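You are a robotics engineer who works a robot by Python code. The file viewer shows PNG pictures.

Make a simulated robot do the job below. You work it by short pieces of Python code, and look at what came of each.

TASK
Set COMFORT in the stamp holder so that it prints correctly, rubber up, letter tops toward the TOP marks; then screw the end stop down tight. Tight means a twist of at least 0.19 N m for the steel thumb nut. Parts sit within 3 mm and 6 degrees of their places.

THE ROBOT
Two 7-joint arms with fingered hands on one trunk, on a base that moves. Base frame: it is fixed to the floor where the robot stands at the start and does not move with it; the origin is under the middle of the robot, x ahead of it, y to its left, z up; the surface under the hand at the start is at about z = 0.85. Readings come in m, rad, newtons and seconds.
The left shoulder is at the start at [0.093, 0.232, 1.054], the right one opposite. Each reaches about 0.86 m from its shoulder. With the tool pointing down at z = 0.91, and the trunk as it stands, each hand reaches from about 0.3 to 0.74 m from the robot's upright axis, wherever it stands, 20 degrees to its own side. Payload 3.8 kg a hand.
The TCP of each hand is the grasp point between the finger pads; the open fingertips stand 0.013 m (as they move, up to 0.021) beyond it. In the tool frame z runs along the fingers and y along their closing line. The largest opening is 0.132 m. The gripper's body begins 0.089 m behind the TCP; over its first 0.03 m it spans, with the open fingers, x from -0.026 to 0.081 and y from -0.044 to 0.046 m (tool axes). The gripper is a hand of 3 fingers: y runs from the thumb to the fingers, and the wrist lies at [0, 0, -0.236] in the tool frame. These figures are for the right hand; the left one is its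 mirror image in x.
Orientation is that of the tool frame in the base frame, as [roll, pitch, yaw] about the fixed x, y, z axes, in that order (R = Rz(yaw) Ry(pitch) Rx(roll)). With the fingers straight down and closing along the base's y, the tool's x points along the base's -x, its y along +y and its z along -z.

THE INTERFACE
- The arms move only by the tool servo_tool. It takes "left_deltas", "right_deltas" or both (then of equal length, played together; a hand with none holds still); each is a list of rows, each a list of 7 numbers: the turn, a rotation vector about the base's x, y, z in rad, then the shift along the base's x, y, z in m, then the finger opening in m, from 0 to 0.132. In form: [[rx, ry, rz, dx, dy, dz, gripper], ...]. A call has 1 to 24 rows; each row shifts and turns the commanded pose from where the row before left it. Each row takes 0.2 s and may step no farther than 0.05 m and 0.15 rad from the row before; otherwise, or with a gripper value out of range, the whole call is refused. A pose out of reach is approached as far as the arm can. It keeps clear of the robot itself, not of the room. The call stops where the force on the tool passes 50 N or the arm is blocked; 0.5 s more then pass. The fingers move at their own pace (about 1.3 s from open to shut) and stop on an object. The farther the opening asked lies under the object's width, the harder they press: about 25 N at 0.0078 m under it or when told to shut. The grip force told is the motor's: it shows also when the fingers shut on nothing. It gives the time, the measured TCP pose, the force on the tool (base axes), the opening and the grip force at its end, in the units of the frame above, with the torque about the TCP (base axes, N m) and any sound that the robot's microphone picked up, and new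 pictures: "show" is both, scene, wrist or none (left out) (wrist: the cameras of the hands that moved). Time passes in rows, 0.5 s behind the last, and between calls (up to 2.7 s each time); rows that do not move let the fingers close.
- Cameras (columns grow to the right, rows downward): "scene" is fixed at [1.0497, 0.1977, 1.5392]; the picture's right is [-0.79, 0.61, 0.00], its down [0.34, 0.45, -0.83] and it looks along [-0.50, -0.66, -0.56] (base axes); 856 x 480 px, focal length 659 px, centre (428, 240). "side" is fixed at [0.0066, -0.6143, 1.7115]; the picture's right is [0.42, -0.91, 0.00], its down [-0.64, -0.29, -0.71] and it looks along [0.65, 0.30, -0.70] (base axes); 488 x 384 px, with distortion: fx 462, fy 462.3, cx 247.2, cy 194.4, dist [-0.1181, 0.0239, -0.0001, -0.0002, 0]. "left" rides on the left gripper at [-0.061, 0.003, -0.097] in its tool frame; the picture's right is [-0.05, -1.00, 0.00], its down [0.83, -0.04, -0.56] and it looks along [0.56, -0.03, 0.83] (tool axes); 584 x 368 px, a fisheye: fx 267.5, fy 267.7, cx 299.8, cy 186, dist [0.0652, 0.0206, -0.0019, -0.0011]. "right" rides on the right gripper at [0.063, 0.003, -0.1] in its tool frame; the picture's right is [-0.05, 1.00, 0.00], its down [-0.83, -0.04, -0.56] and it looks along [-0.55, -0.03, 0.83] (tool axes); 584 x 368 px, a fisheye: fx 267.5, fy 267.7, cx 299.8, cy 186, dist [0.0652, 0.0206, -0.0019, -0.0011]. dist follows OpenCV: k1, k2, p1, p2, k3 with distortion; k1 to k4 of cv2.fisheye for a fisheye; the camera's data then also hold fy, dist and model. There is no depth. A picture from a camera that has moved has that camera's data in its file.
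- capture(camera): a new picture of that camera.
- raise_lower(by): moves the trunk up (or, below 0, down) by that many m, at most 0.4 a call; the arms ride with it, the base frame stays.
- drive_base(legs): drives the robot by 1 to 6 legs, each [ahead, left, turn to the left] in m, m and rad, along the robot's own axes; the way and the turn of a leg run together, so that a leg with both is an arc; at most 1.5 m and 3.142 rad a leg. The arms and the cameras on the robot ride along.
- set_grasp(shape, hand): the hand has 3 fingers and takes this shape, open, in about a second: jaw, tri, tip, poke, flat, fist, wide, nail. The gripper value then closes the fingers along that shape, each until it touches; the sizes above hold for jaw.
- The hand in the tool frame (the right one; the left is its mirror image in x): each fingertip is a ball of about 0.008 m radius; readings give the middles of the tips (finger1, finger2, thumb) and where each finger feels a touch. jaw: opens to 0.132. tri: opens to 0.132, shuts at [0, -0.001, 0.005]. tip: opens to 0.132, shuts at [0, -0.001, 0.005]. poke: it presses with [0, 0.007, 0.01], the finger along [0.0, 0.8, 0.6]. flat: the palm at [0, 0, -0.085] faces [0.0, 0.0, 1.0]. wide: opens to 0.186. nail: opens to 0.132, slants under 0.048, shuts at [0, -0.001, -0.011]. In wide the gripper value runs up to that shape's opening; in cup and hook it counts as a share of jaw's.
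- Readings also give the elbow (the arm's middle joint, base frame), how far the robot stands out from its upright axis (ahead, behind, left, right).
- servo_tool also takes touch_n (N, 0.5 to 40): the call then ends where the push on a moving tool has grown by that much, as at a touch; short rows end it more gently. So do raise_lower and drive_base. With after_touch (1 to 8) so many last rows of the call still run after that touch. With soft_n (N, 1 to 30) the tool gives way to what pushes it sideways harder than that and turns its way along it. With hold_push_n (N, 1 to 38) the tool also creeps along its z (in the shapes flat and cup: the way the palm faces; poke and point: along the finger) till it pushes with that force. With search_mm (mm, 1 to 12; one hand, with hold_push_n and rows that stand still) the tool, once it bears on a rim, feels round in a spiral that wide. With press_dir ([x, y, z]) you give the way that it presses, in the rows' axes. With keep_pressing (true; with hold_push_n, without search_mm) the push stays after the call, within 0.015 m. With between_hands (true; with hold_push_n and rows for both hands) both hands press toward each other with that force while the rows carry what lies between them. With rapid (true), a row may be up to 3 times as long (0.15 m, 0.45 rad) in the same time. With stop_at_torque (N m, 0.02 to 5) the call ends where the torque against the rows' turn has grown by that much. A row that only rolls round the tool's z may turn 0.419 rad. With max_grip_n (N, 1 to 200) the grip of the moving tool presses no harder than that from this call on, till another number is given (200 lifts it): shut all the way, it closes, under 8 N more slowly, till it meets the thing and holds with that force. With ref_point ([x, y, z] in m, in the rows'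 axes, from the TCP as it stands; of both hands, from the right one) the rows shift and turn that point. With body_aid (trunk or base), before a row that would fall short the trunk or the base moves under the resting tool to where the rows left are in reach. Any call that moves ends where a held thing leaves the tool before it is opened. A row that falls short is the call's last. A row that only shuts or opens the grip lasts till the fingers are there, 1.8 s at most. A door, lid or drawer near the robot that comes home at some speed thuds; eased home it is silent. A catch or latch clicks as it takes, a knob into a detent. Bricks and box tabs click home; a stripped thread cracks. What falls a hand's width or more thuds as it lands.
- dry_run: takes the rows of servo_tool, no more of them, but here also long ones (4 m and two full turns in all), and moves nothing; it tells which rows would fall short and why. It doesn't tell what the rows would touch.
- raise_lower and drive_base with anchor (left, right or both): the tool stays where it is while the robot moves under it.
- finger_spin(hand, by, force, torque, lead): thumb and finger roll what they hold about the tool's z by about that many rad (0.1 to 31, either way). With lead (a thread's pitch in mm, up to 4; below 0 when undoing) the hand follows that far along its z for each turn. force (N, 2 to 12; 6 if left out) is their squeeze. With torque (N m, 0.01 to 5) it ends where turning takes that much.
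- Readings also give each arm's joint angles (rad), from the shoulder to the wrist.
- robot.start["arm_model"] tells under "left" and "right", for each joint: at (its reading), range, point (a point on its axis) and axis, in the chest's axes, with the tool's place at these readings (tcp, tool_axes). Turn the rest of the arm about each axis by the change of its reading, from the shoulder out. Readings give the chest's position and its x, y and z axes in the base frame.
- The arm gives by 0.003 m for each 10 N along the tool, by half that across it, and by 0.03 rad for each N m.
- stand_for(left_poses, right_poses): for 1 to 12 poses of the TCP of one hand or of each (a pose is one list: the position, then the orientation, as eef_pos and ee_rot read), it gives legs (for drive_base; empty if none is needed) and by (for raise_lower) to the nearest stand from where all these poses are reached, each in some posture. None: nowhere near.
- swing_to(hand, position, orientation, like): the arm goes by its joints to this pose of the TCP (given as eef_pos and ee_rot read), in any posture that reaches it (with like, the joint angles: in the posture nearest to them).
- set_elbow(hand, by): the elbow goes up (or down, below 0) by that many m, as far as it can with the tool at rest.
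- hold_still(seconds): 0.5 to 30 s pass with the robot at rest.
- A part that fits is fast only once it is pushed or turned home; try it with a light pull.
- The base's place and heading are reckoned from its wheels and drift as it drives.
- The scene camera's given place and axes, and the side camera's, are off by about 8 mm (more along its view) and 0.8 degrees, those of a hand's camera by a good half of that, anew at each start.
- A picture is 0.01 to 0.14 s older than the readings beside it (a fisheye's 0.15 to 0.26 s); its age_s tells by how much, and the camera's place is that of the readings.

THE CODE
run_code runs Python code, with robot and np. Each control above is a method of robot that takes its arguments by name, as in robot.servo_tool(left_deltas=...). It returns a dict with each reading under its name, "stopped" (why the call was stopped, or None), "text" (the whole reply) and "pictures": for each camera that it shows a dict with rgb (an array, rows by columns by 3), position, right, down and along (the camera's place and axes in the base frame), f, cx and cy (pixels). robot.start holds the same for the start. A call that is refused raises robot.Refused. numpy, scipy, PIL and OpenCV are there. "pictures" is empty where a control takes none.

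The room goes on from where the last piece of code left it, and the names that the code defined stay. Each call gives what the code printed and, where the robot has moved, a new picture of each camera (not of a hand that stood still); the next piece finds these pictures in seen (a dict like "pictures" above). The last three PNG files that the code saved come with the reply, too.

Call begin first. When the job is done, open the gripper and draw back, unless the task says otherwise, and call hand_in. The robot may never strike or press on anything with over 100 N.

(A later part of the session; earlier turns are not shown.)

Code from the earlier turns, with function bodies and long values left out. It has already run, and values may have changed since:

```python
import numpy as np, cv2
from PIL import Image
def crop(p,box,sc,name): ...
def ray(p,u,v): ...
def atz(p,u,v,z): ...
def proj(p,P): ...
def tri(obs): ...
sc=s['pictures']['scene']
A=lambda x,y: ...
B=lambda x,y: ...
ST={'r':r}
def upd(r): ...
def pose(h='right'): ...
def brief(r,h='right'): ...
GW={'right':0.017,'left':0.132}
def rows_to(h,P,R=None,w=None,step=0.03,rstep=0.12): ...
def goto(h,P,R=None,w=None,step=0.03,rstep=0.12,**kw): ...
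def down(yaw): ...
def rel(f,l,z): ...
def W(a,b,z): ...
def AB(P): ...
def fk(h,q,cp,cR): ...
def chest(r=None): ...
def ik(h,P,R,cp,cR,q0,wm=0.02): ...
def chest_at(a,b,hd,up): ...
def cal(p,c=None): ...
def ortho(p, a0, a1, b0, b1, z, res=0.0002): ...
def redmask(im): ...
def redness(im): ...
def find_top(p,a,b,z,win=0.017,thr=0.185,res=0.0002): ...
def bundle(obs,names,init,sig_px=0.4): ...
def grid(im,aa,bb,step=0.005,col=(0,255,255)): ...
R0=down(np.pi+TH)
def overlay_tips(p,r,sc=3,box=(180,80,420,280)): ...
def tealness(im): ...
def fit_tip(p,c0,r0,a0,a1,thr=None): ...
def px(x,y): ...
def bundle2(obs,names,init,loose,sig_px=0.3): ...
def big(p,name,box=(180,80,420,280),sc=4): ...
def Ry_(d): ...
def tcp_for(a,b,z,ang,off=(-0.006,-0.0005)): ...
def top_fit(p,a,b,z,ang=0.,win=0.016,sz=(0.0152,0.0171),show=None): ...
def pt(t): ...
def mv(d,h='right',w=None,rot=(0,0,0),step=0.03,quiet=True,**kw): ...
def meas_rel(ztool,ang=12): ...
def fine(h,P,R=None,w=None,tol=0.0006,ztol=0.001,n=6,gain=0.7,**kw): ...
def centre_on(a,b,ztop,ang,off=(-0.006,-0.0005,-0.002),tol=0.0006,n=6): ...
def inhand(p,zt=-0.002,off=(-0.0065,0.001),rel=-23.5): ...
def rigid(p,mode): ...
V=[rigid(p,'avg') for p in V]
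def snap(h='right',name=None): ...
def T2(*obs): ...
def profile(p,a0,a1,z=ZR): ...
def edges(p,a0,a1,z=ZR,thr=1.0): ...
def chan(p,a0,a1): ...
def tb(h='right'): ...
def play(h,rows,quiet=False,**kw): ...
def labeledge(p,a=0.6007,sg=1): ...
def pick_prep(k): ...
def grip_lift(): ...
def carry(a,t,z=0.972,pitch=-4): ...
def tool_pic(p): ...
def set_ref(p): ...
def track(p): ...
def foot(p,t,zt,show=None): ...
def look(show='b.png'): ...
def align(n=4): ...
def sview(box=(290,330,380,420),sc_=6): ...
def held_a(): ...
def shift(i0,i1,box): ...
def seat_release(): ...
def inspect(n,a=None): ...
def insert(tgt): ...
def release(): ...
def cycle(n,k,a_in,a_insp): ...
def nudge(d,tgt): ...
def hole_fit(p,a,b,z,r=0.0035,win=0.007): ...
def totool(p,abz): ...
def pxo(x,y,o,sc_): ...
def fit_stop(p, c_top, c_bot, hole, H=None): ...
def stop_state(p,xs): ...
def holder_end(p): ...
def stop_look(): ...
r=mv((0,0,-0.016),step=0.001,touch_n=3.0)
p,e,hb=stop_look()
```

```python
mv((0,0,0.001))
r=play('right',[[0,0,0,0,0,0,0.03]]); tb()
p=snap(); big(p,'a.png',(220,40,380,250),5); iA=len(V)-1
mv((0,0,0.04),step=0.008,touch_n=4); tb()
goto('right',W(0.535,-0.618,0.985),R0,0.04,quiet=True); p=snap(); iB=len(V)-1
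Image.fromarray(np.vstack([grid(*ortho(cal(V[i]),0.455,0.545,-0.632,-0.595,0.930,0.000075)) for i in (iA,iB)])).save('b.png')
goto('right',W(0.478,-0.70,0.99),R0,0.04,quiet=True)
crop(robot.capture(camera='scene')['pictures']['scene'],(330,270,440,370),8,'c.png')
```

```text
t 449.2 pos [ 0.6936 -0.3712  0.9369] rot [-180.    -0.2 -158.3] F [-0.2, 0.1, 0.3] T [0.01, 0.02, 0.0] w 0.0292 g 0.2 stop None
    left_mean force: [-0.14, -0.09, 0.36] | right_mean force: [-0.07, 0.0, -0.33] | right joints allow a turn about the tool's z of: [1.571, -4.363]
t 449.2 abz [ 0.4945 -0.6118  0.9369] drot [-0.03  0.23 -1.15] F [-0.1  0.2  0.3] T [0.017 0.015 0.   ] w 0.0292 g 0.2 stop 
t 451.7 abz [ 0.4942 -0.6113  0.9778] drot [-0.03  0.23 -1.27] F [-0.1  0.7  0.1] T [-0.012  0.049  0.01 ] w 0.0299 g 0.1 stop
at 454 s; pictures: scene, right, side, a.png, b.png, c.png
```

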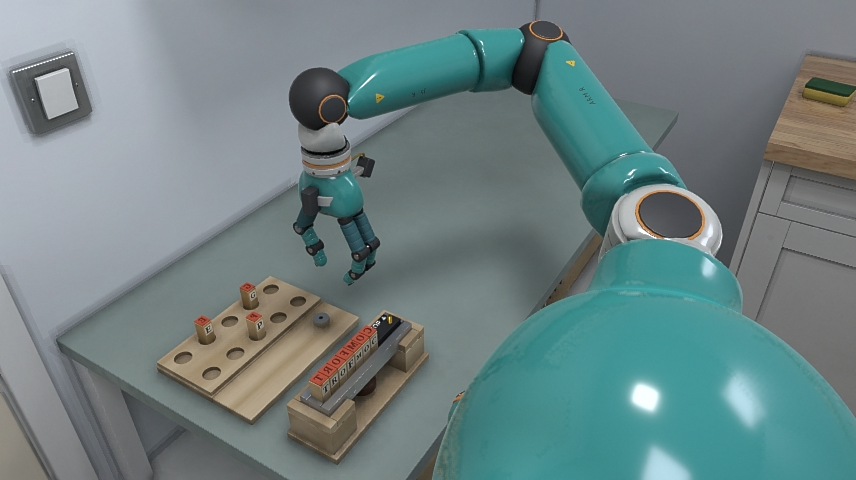

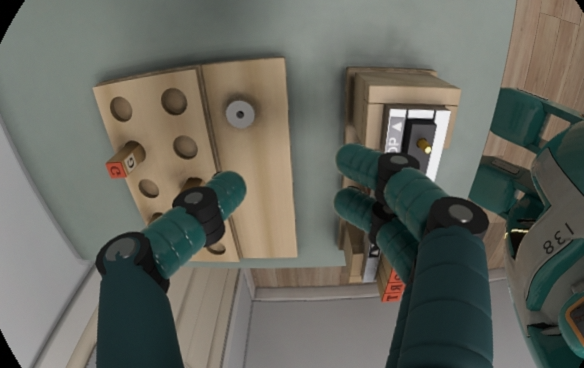

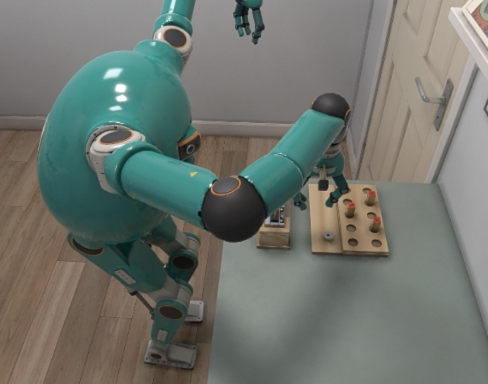

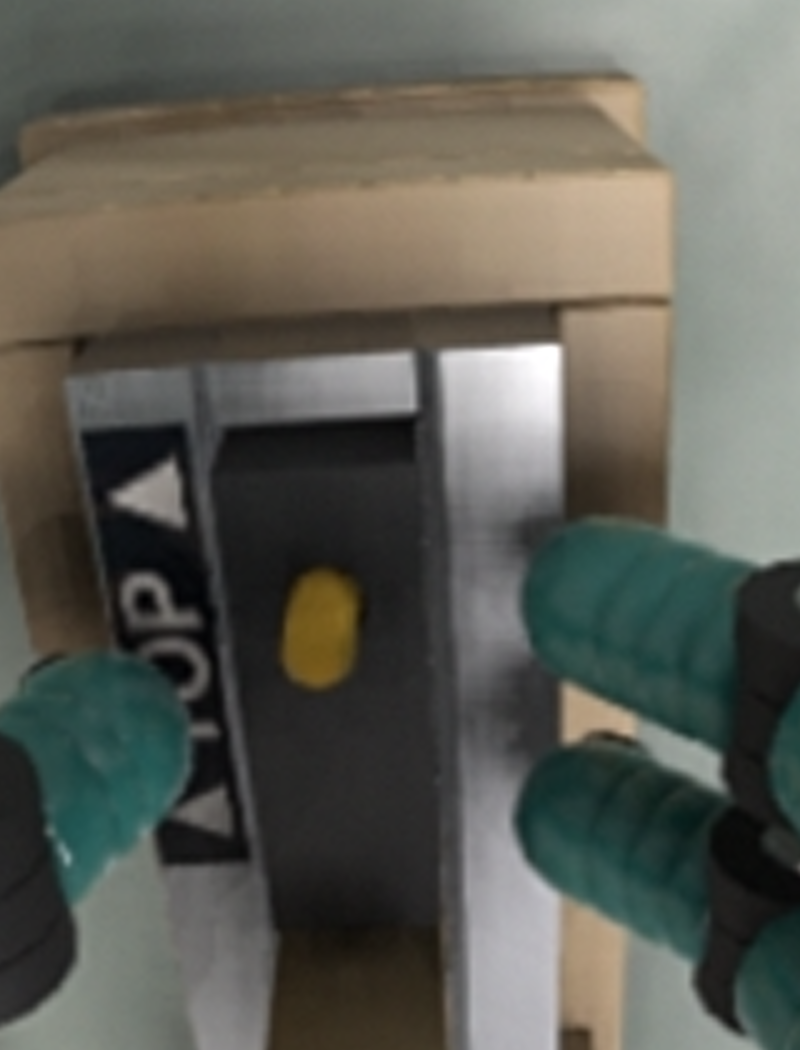

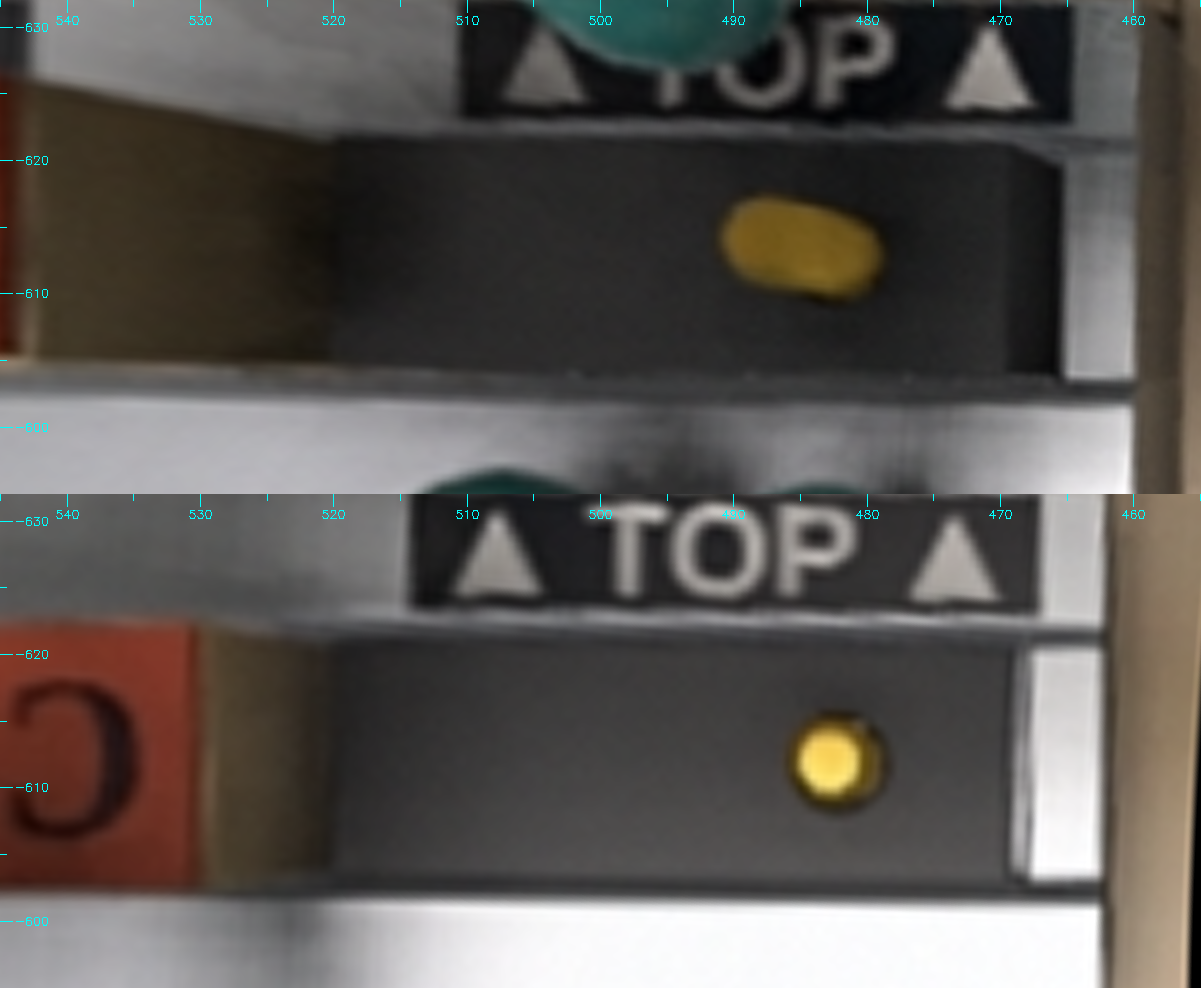

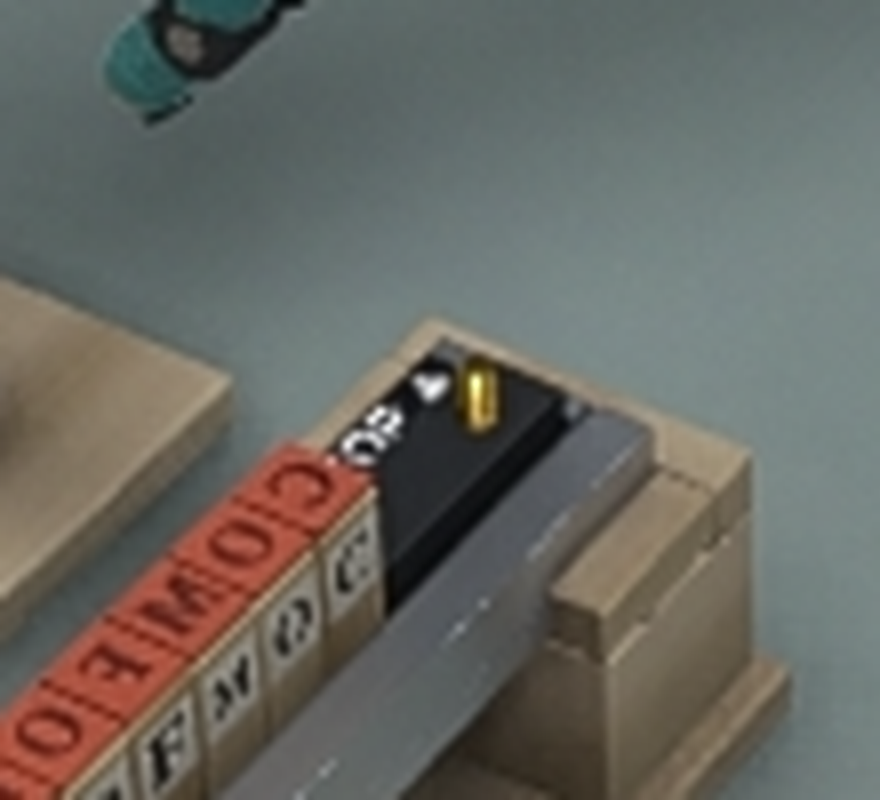

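```python
fine('right',W(0.478,-0.744,0.915),R0,0.045,step=0.02,n=1); tb(); pN1=snap(); i1=big(pN1,None,(250,90,350,200),7)
fine('right',W(0.445,-0.744,0.900),R0,0.045,step=0.02,n=1); tb(); pN2=snap(); uv=proj(cal(pN2),W(0.478,-0.742,0.87))[0]; print(uv)
o2=(int(uv[0])-50,int(uv[1])-55); i2_=big(pN2,None,(o2[0],o2[1],o2[0]+100,o2[1]+110),7)
Image.fromarray(np.hstack([i1,i2_])).save('a.png')
h1=hole_fit(pN1,0.478,-0.742,0.875,r=0.0032); h2=hole_fit(pN2,0.478,-0.742,0.875,r=0.0032); print(h1,h2)
X,e=tri([(cal(pN1),*proj(cal(pN1),W(*h1))[0]),(cal(pN2),*proj(cal(pN2),W(*h2))[0])]); print(AB(X),e)
Image.fromarray(np.hstack([grid(*ortho(cal(pp),0.445,0.50,-0.762,-0.722,0.875,0.0001)) for pp in (pN1,pN2)])).save('b.png')
print(AB(cal(pN1)['position']),AB(cal(pN2)['position']))
```

```text
t 456.1 abz [ 0.4763 -0.743   0.9166] drot [-0.09  0.11  0.17] F [-0.5 -0.1  0.7] T [0.008 0.018 0.02 ] w 0.0439 g 0.2 stop 
t 458.0 abz [ 0.4471 -0.744   0.8982] drot [-0.09  0.11  0.17] F [ 0.3 -0.3 -1.1] T [ 0.016 -0.039  0.01 ] w 0.0439 g 0.0 stop 
[299.1999 208.2281]
[ 0.4768 -0.7418  0.875 ] [ 0.4774 -0.7421  0.875 ]
[ 0.476  -0.7419  0.8768] [0.2, 0.2]
[ 0.41   -0.7358  1.0138] [ 0.3798 -0.7373  0.9951]
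at 459 s; pictures: scene, right, side, a.png, b.png
```

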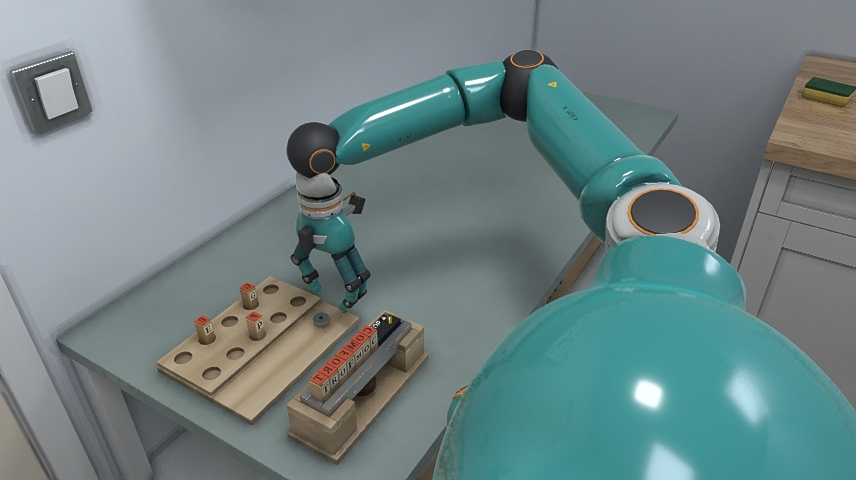

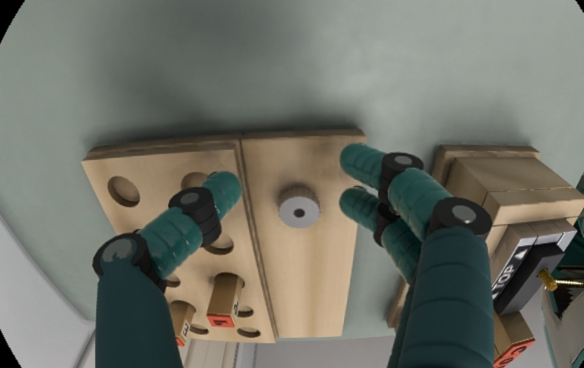

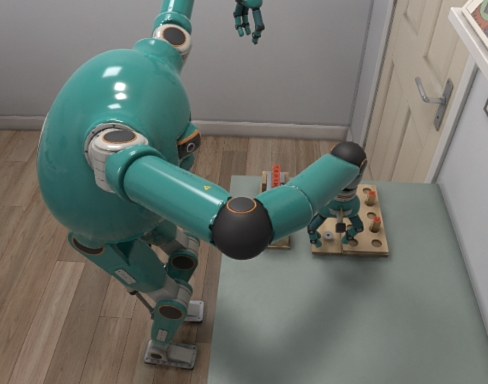

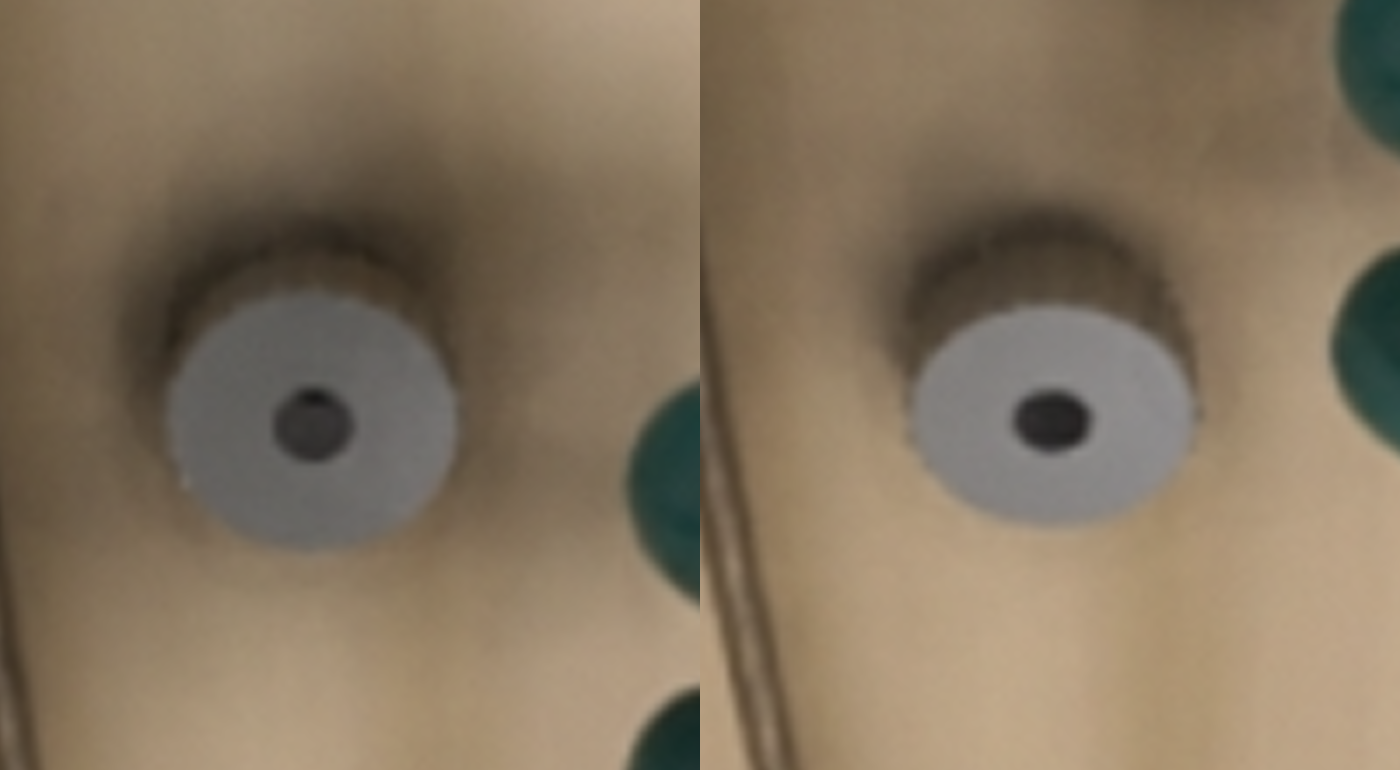

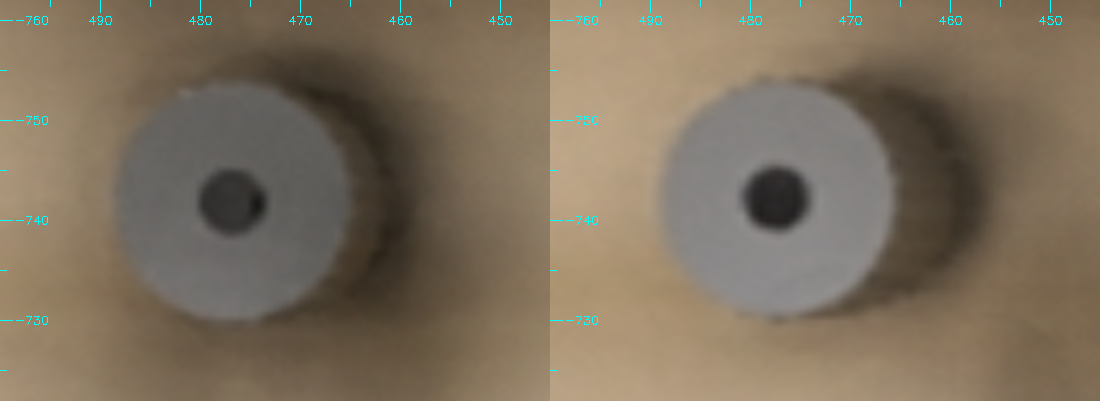

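```python
goto('right',W(0.46,-0.744,0.94),R0,0.036,quiet=True)
NUT=np.array([0.4768,-0.7419,0.875]); R90=Ry_(90)
P=W(*NUT)-R90.apply([0,0.0015,0])
goto('right',P+[0,0,0.065],R90,0.036,quiet=True)
goto('right',P+[0,0,0.022],R90,0.036,step=0.015,quiet=True); tb()
for i in range(4):
    p=snap(); h=hole_fit(p,*NUT,r=0.0032); e=totool(p,h)-[0,0.0015,0.022]; print(h,e)
    if np.hypot(*e[:2])<0.0007: break
    if i<3: goto('right',pose()[0]+0.75*p['R'].apply(e),None,quiet=True)
r=mv((0,0,-0.012),step=0.003,touch_n=3); tb()
r=mv((0,0,-0.014),step=0.001,touch_n=2.0); tb()
p=snap(); h=hole_fit(p,*NUT,r=0.0032); print(h,totool(p,h),ST['r'].get('right_touch')); big(p,'a.png');
crop(robot.capture(camera='scene')['pictures']['scene'],(270,270,380,360),8,'c.png')
```

```text
t 463.7 abz [ 0.4793 -0.7432  0.898 ] drot [ 0.16  0.25 89.95] F [ 0.5 -0.4 -0.9] T [-0.024  0.021  0.   ] w 0.0359 g 0.1 stop 
[ 0.4772 -0.7426  0.875 ] [-0.0012  0.0005  0.0015]
[ 0.4768 -0.743   0.875 ] [-0.0003 -0.     -0.0007]
t 466.5 abz [ 0.4787 -0.7424  0.8835] drot [ 0.16 -0.11 89.83] F [ 1.1 -0.5  0.9] T [ 0.024 -0.021  0.02 ] w 0.0359 g 0.1 stop 
t 469.2 abz [ 0.4786 -0.7407  0.8767] drot [ 0.06 -0.21 89.83] F [ 0.2 -0.4  0.2] T [-0.007  0.035  0.01 ] w 0.0363 g 0.0 stop stopped in row 11 (right hand): the force on the tool changed by as much as
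[ 0.4778 -0.7425  0.875 ] [0.0014 0.0013 0.0013] None
at 470 s; pictures: scene, right, side, a.png, c.png
```

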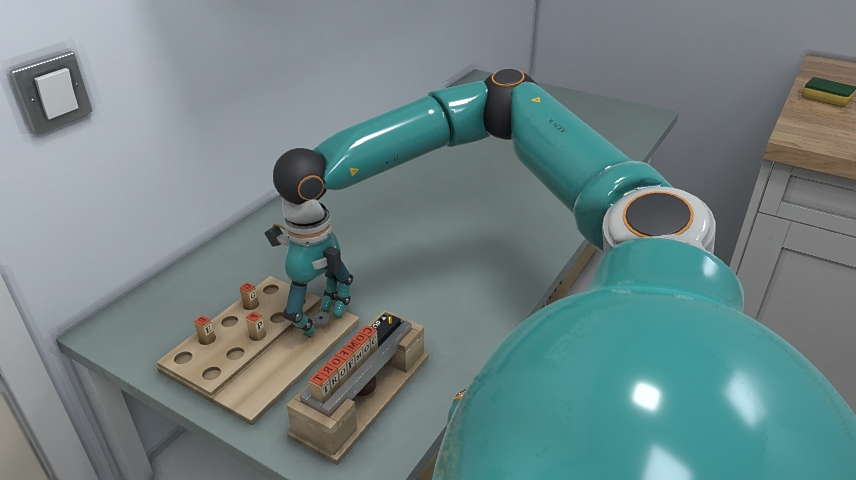

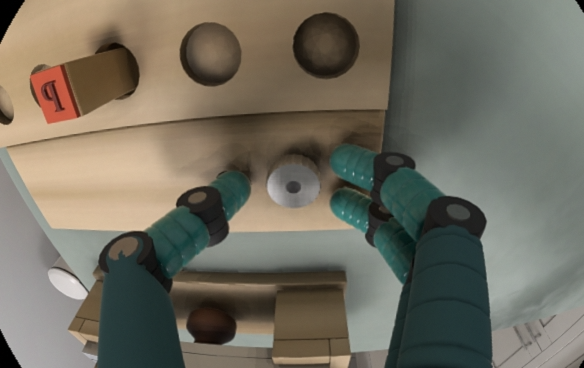

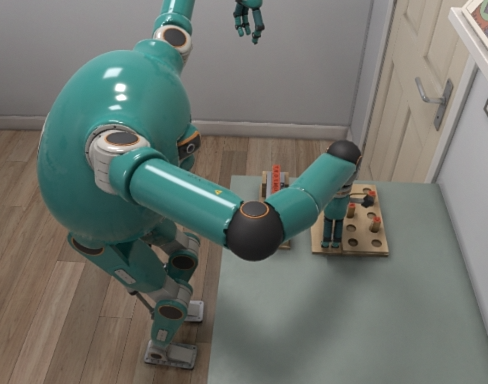

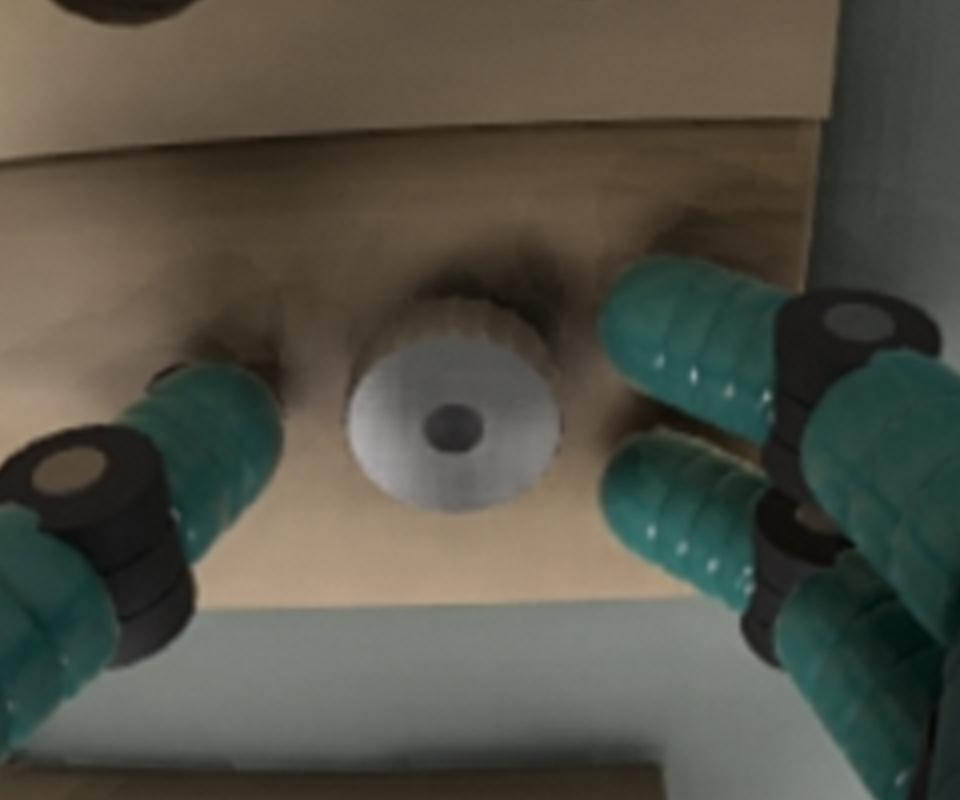

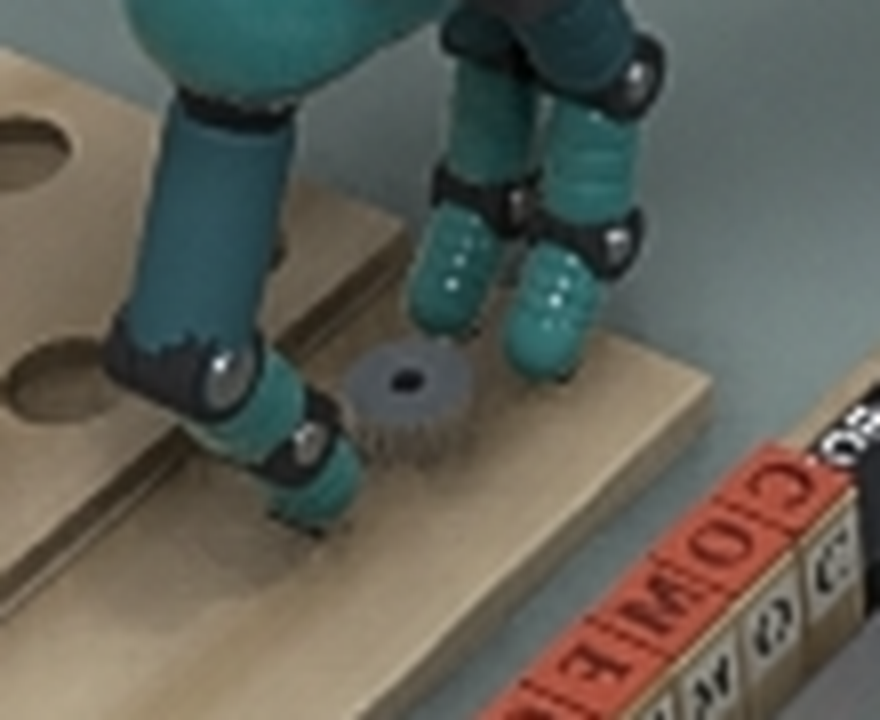

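```python
mv((0,-0.001,0)); p=snap(); h=hole_fit(p,*NUT,r=0.0032); print(h,totool(p,h)); tb()
r=play('right',[[0,0,0,0,0,0,0.0]],max_grip_n=7); upd(robot.hold_still(seconds=1)); tb(); print(ST['r']['right_touch'])
p=snap(); i1=big(p,None,(240,130,350,230),6); h=hole_fit(p,*NUT,r=0.0032); zt_nut=totool(p,h); print(zt_nut)
mv((0,0,0.016),step=0.004); upd(robot.hold_still(seconds=1)); tb(); print(ST['r']['right_touch'],ST['r']['right_mean force'])
p=snap(); Image.fromarray(np.hstack([i1,big(p,None,(240,130,350,230),6)])).save('a.png')
crop(robot.capture(camera='scene')['pictures']['scene'],(270,270,380,360),8,'c.png')
```

```text
[ 0.4781 -0.7427  0.875 ] [0.0002 0.0008 0.0011]
t 470.6 abz [ 0.4787 -0.7428  0.8767] drot [ 0.06 -0.21 89.83] F [-0.   0.2  0.1] T [-0.042  0.029 -0.03 ] w 0.0363 g 0.1 stop 
t 471.9 pos [ 0.7301 -0.4979  0.8767] rot [-179.9    0.2  -67.3] F [1.0, -0.5, -0.1] T [0.0, 0.02, -0.01] w 0.0164 g 7.0 stop None
    left_mean force: [-0.02, -0.05, 0.09] | right_mean force: [-0.28, 0.14, 0.51] | right_touch: [[0.0073, 0.0102, 0.0052], [-0.0079, 0.0108, 0.006], [0.0008, -0.011, 0.0041]] | right joints allow a turn about the tool's z of: [3.491, -2.443]
t 472.9 abz [ 0.4787 -0.7428  0.8766] drot [ 0.06 -0.21 89.83] F [-0.1  0.2  0.3] T [ 0.    0.   -0.01] w 0.0164 g 6.9 stop 
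[[0.0086, 0.0096, 0.005], [-0.0086, 0.0109, 0.0062], [0.0008, -0.0099, 0.0042]]
[0.0003 0.0016 0.0011]
t 475.6 abz [ 0.4802 -0.7428  0.8921] drot [-0.03 -0.3  89.89] F [ 0.   0.5 -0.4] T [-0.007  0.035 -0.01 ] w 0.0164 g 7.3 stop 
[[0.0084, 0.0103, 0.0044], [-0.0094, 0.0108, 0.0049], [-0.0001, -0.0101, 0.0044]] [-0.14, -0.19, -0.5]
at 476 s; pictures: scene, right, side, a.png, c.png
```

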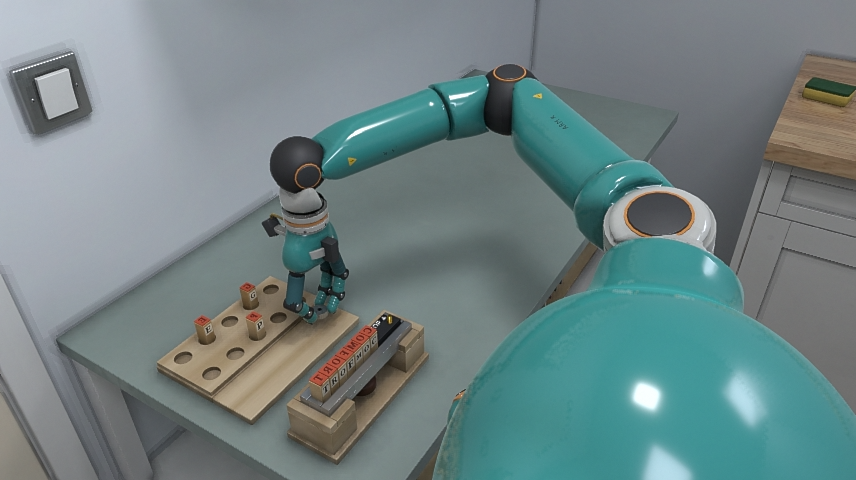

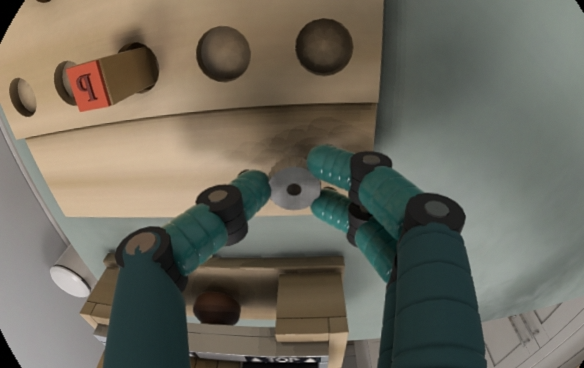

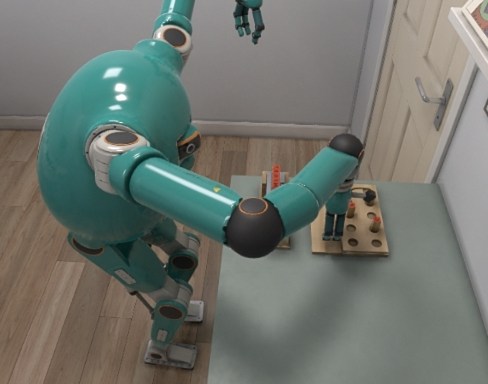

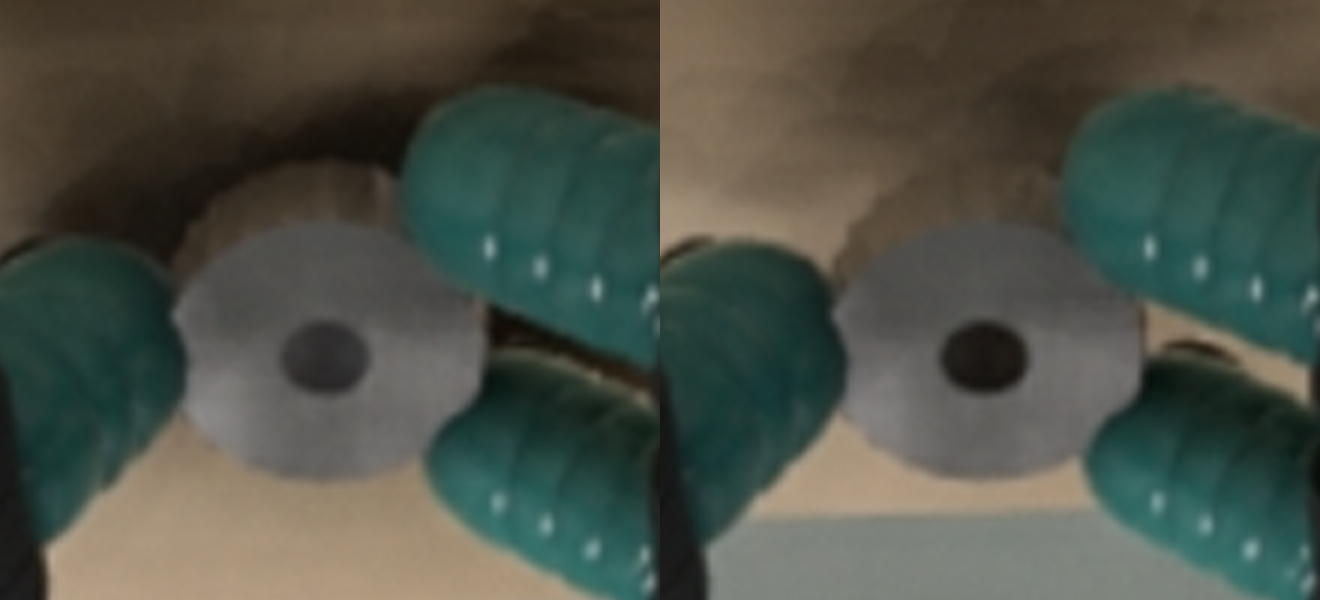

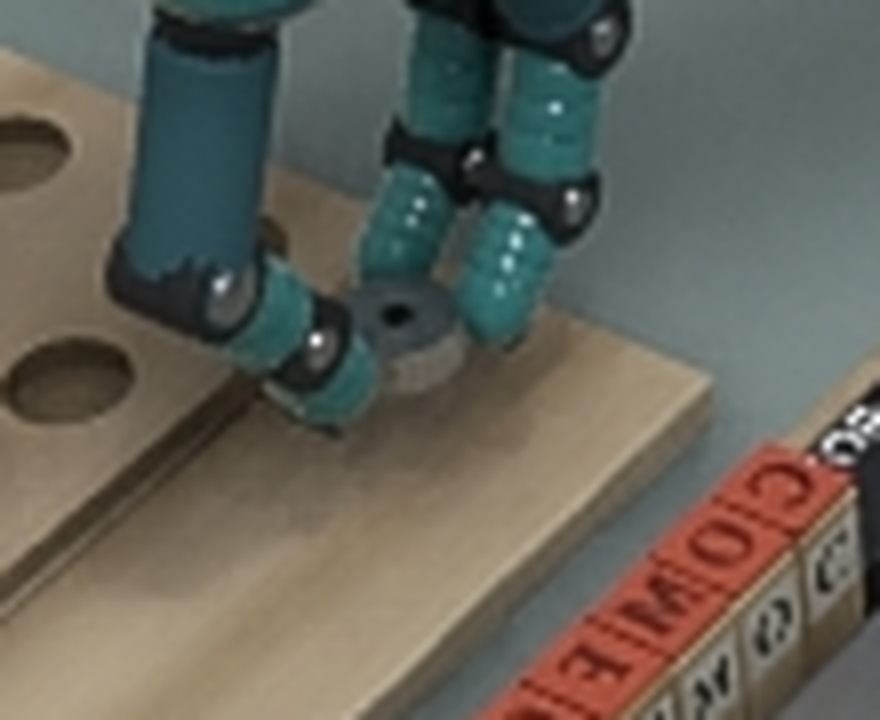

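```python
mv((0,0,0.085),step=0.02)
goto('right',W(0.475,-0.69,0.98),R0,quiet=True)
P=W(0.482,-0.6135,0.975)-R0.apply([0.0003,0.0016,0])
goto('right',P,R0,step=0.02,quiet=True); tb()
def nut_look():
    p=snap(); C=AB(p['tcp']+p['R'].apply(zt_nut)); h=hole_fit(p,*C,r=0.0032,win=0.006)
    hb=h+AB(p['R'].apply([0,0,0.011])); he=holder_end(p); stud=np.array([he[0]+0.0195,he[1]-0.0002]); e=stud-hb[:2]
    print('nut tool',totool(p,h),'bottom',hb,'stud',stud,'w %.4f'%he[2],'err',e); return p,e,hb
p,e,hb=nut_look(); i1=big(p,None,(230,70,360,230),5)
goto('right',pose()[0]+W(0.8*e[0],0.8*e[1],0.946-hb[2]),R0,step=0.004,touch_n=3,quiet=True); tb()
for i in range(6):
    p,e,hb=nut_look()
    if np.hypot(*e)<0.0005: break
    if i<5:
        r=mv((0.75*e[0],0.75*e[1],np.clip(0.9445-hb[2],-0.001,0.001)),step=0.0015,touch_n=2.5)
        if r['stopped']: tb(); break
Image.fromarray(np.hstack([i1,big(p,None,(230,70,360,230),5)])).save('a.png')
crop(robot.capture(camera='scene')['pictures']['scene'],(330,270,440,370),8,'c.png')
```

```text
t 482.0 abz [ 0.4827 -0.6163  0.9748] drot [ 0.09 -0.11 -0.23] F [-0.4 -0.2  0. ] T [-0.017 -0.015 -0.01 ] w 0.0163 g 6.4 stop 
nut tool [0.0005 0.0016 0.001 ] bottom [ 0.4828 -0.6148  0.9627] stud [ 0.481  -0.6131] w 0.0436 err [-0.0018  0.0017]
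t 483.8 abz [ 0.4821 -0.6154  0.9582] drot [-0.26 -0.17  0.28] F [-0.5  0.7 -1. ] T [ 0.009 -0.004 -0.02 ] w 0.0163 g 6.7 stop 
nut tool [0.0005 0.0015 0.001 ] bottom [ 0.4814 -0.6135  0.9462] stud [ 0.4824 -0.6134] w 0.0438 err [0.001  0.0001]
nut tool [0.0004 0.0015 0.0011] bottom [ 0.4819 -0.6128  0.9445] stud [ 0.4816 -0.6131] w 0.0434 err [-0.0003 -0.0003]
at 485 s; pictures: scene, right, side, a.png, c.png
```

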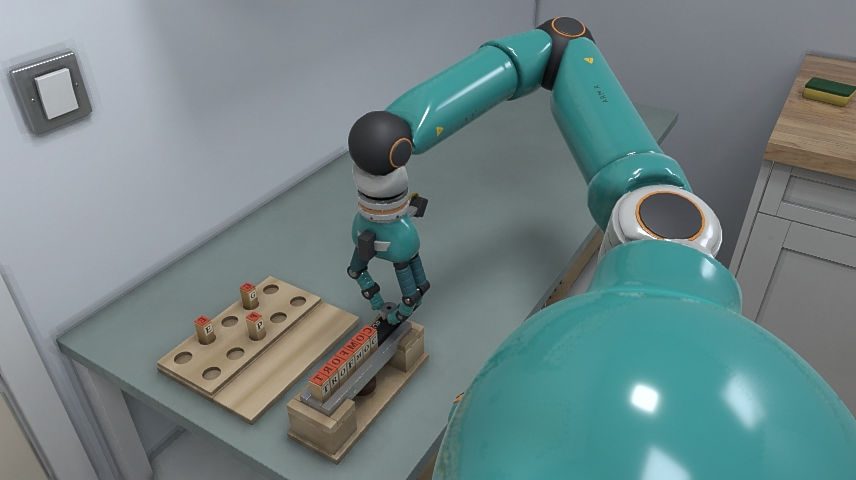

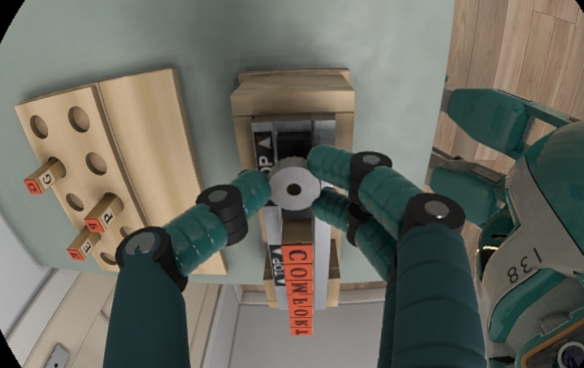

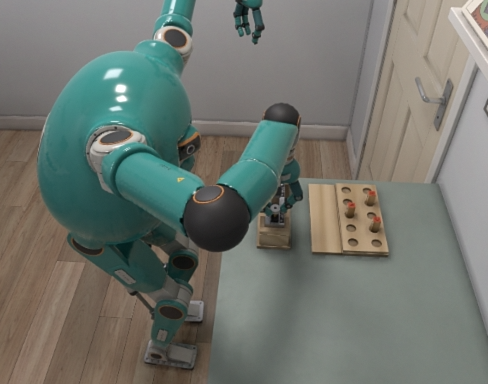

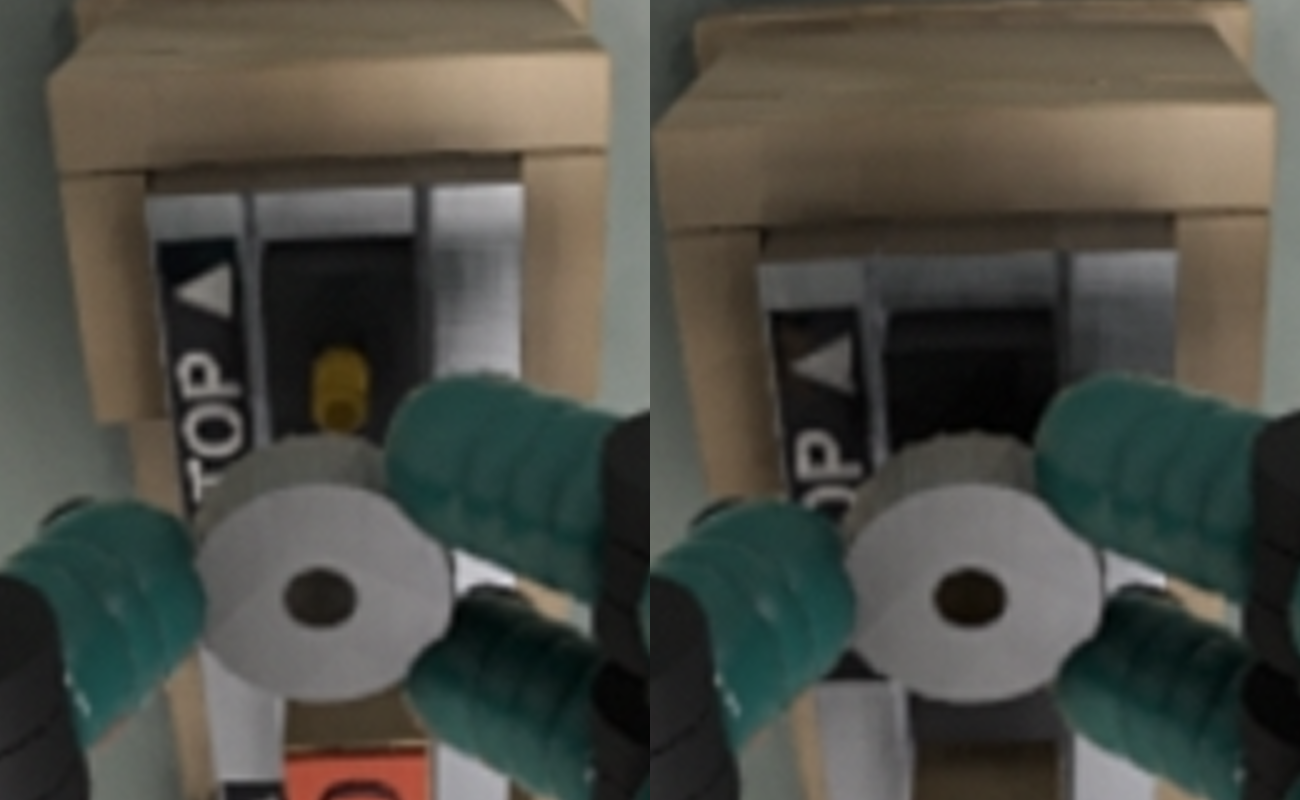

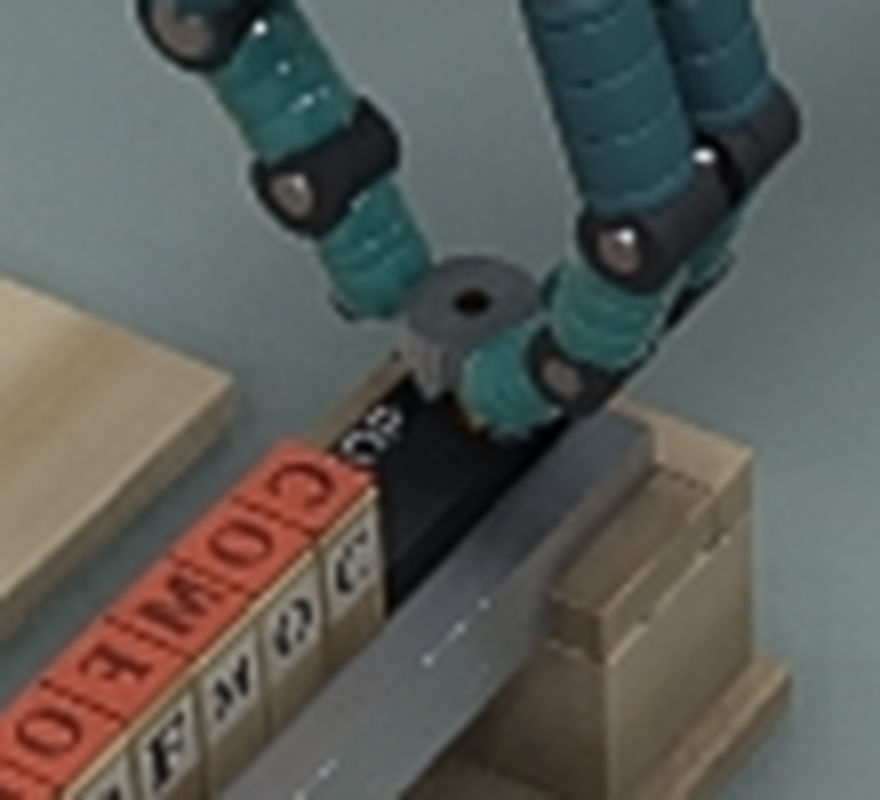

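```python
r=mv((-0.0002,-0.0003,-0.009),step=0.0006,touch_n=2.0); tb()
upd(robot.hold_still(seconds=1)); print(AB(ST['r']['right_mean force']),ST['r'].get('right_touch'))
p,e,hb=nut_look(); big(p,'a.png',(230,70,360,230),5)
crop(robot.capture(camera='scene')['pictures']['scene'],(330,270,440,370),8,'c.png')
```

```text
t 488.8 abz [ 0.4818 -0.613   0.9483] drot [-0.26 -0.29  0.28] F [-0.9  0.  -1. ] T [-0.011  0.026  0.01 ] w 0.016 g 6.7 stop stopped in row 15 (right hand): the force on the tool changed by as much as
[ 0.0882 -0.0481 -1.94  ] [[0.0084, 0.0099, 0.0052], [-0.0093, 0.0098, 0.004], [0.0003, -0.0109, 0.0039]]
nut tool [0.0008 0.001  0.0011] bottom [ 0.4809 -0.6123  0.9366] stud [ 0.4817 -0.6123] w 0.0437 err [0.0007 0.    ]
at 490 s; pictures: scene, right, side, a.png, c.png
```

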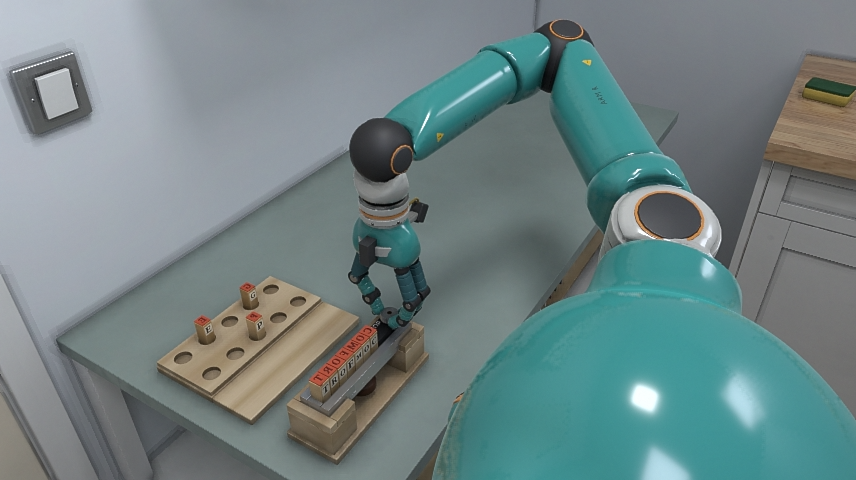

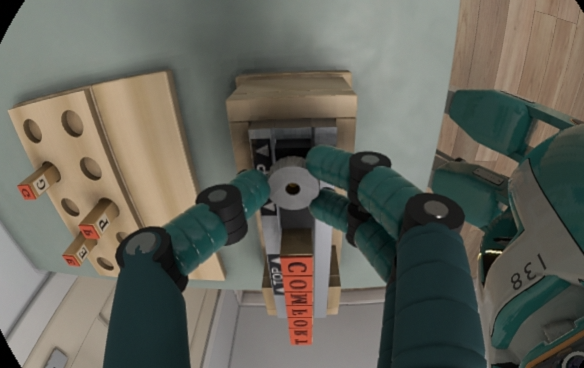

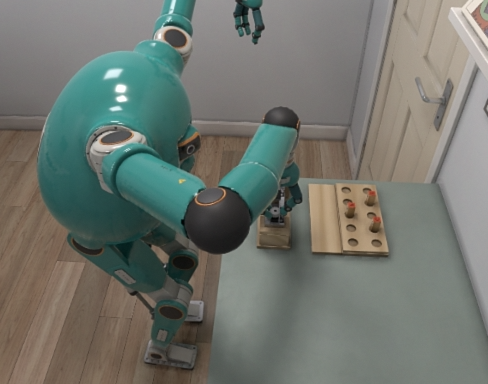

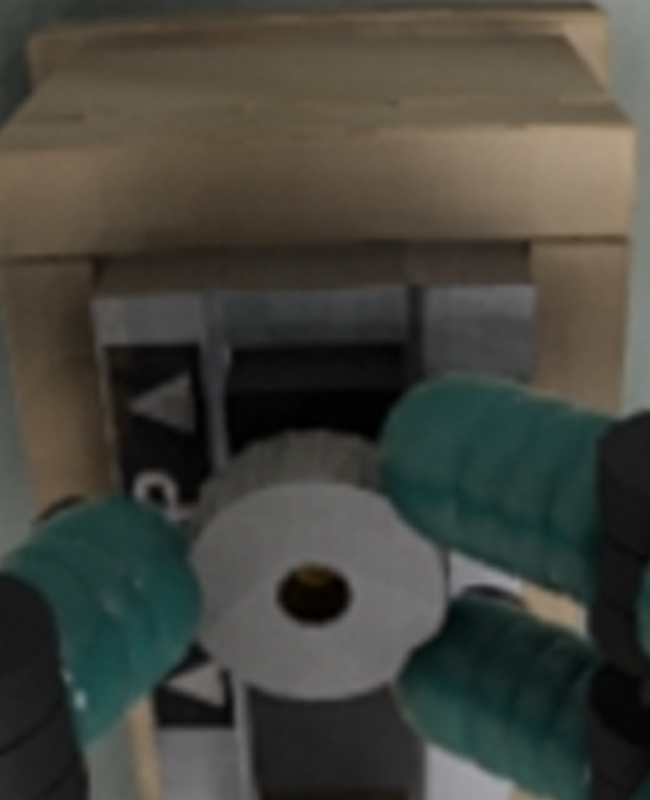

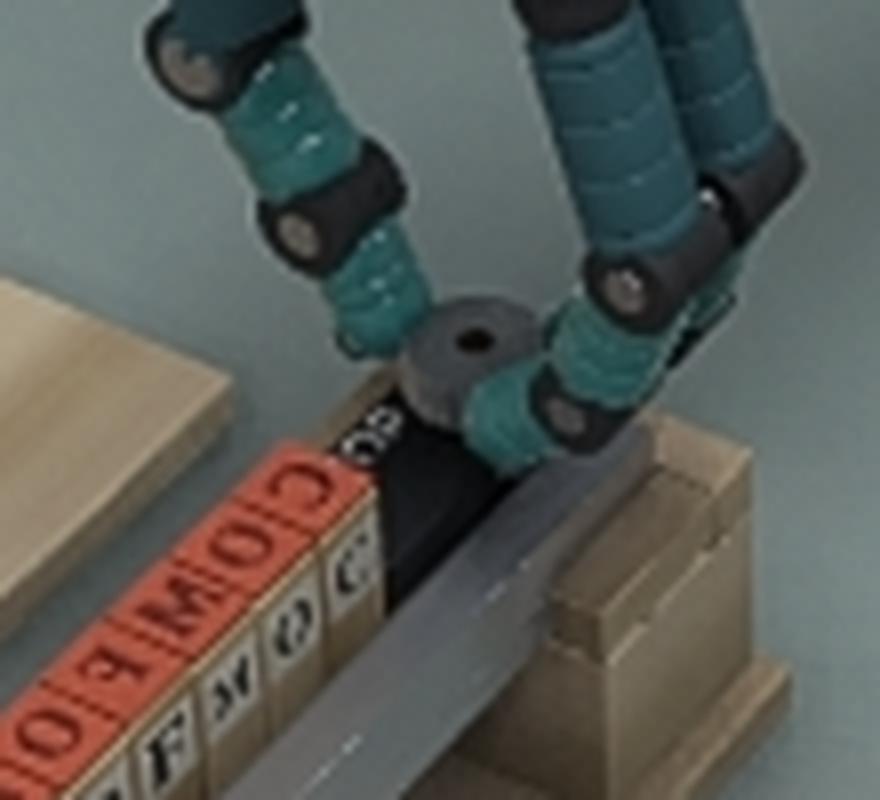

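```python
def scene_hole():
    c=robot.capture(camera='scene')['pictures']['scene']
    im=cv2.resize(c['rgb'][300:335,372:407],None,fx=16,fy=16,interpolation=cv2.INTER_CUBIC); return im
s0=scene_hole()
r=upd(robot.finger_spin(hand='right',by=6.28,force=6,torque=0.08,lead=1.0)); brief(r); tb()
GW['right']=r['right_width']
p=snap(); big(p,'a.png',(230,70,360,230),5)
s1=scene_hole(); Image.fromarray(np.hstack([s0,s1])).save('c.png')
print('px per mm z',16*(proj(sc,W(0.482,-0.613,0.946))-proj(sc,W(0.482,-0.613,0.947))))
```

```text
t 517.6 pos [ 0.6838 -0.3765  0.9495] rot [-179.3    0.3 -156.6] F [-0.4, 0.9, -0.5] T [0.01, 0.0, 0.02] w 0.024 g 0.0 stop None
    left_mean force: [0.03, -0.01, 0.11] | right_mean force: [-0.25, -0.12, -0.03] | fingers rolled: 6.283 | strokes: 3
t 517.6 abz [ 0.4834 -0.6129  0.9495] drot [-0.66 -0.35  0.51] F [-0.   1.  -0.5] T [ 0.009 -0.004  0.02 ] w 0.024 g 0.0 stop 
px per mm z [[0.4233 8.9491]]
at 518 s; pictures: scene, right, side, a.png, c.png
```

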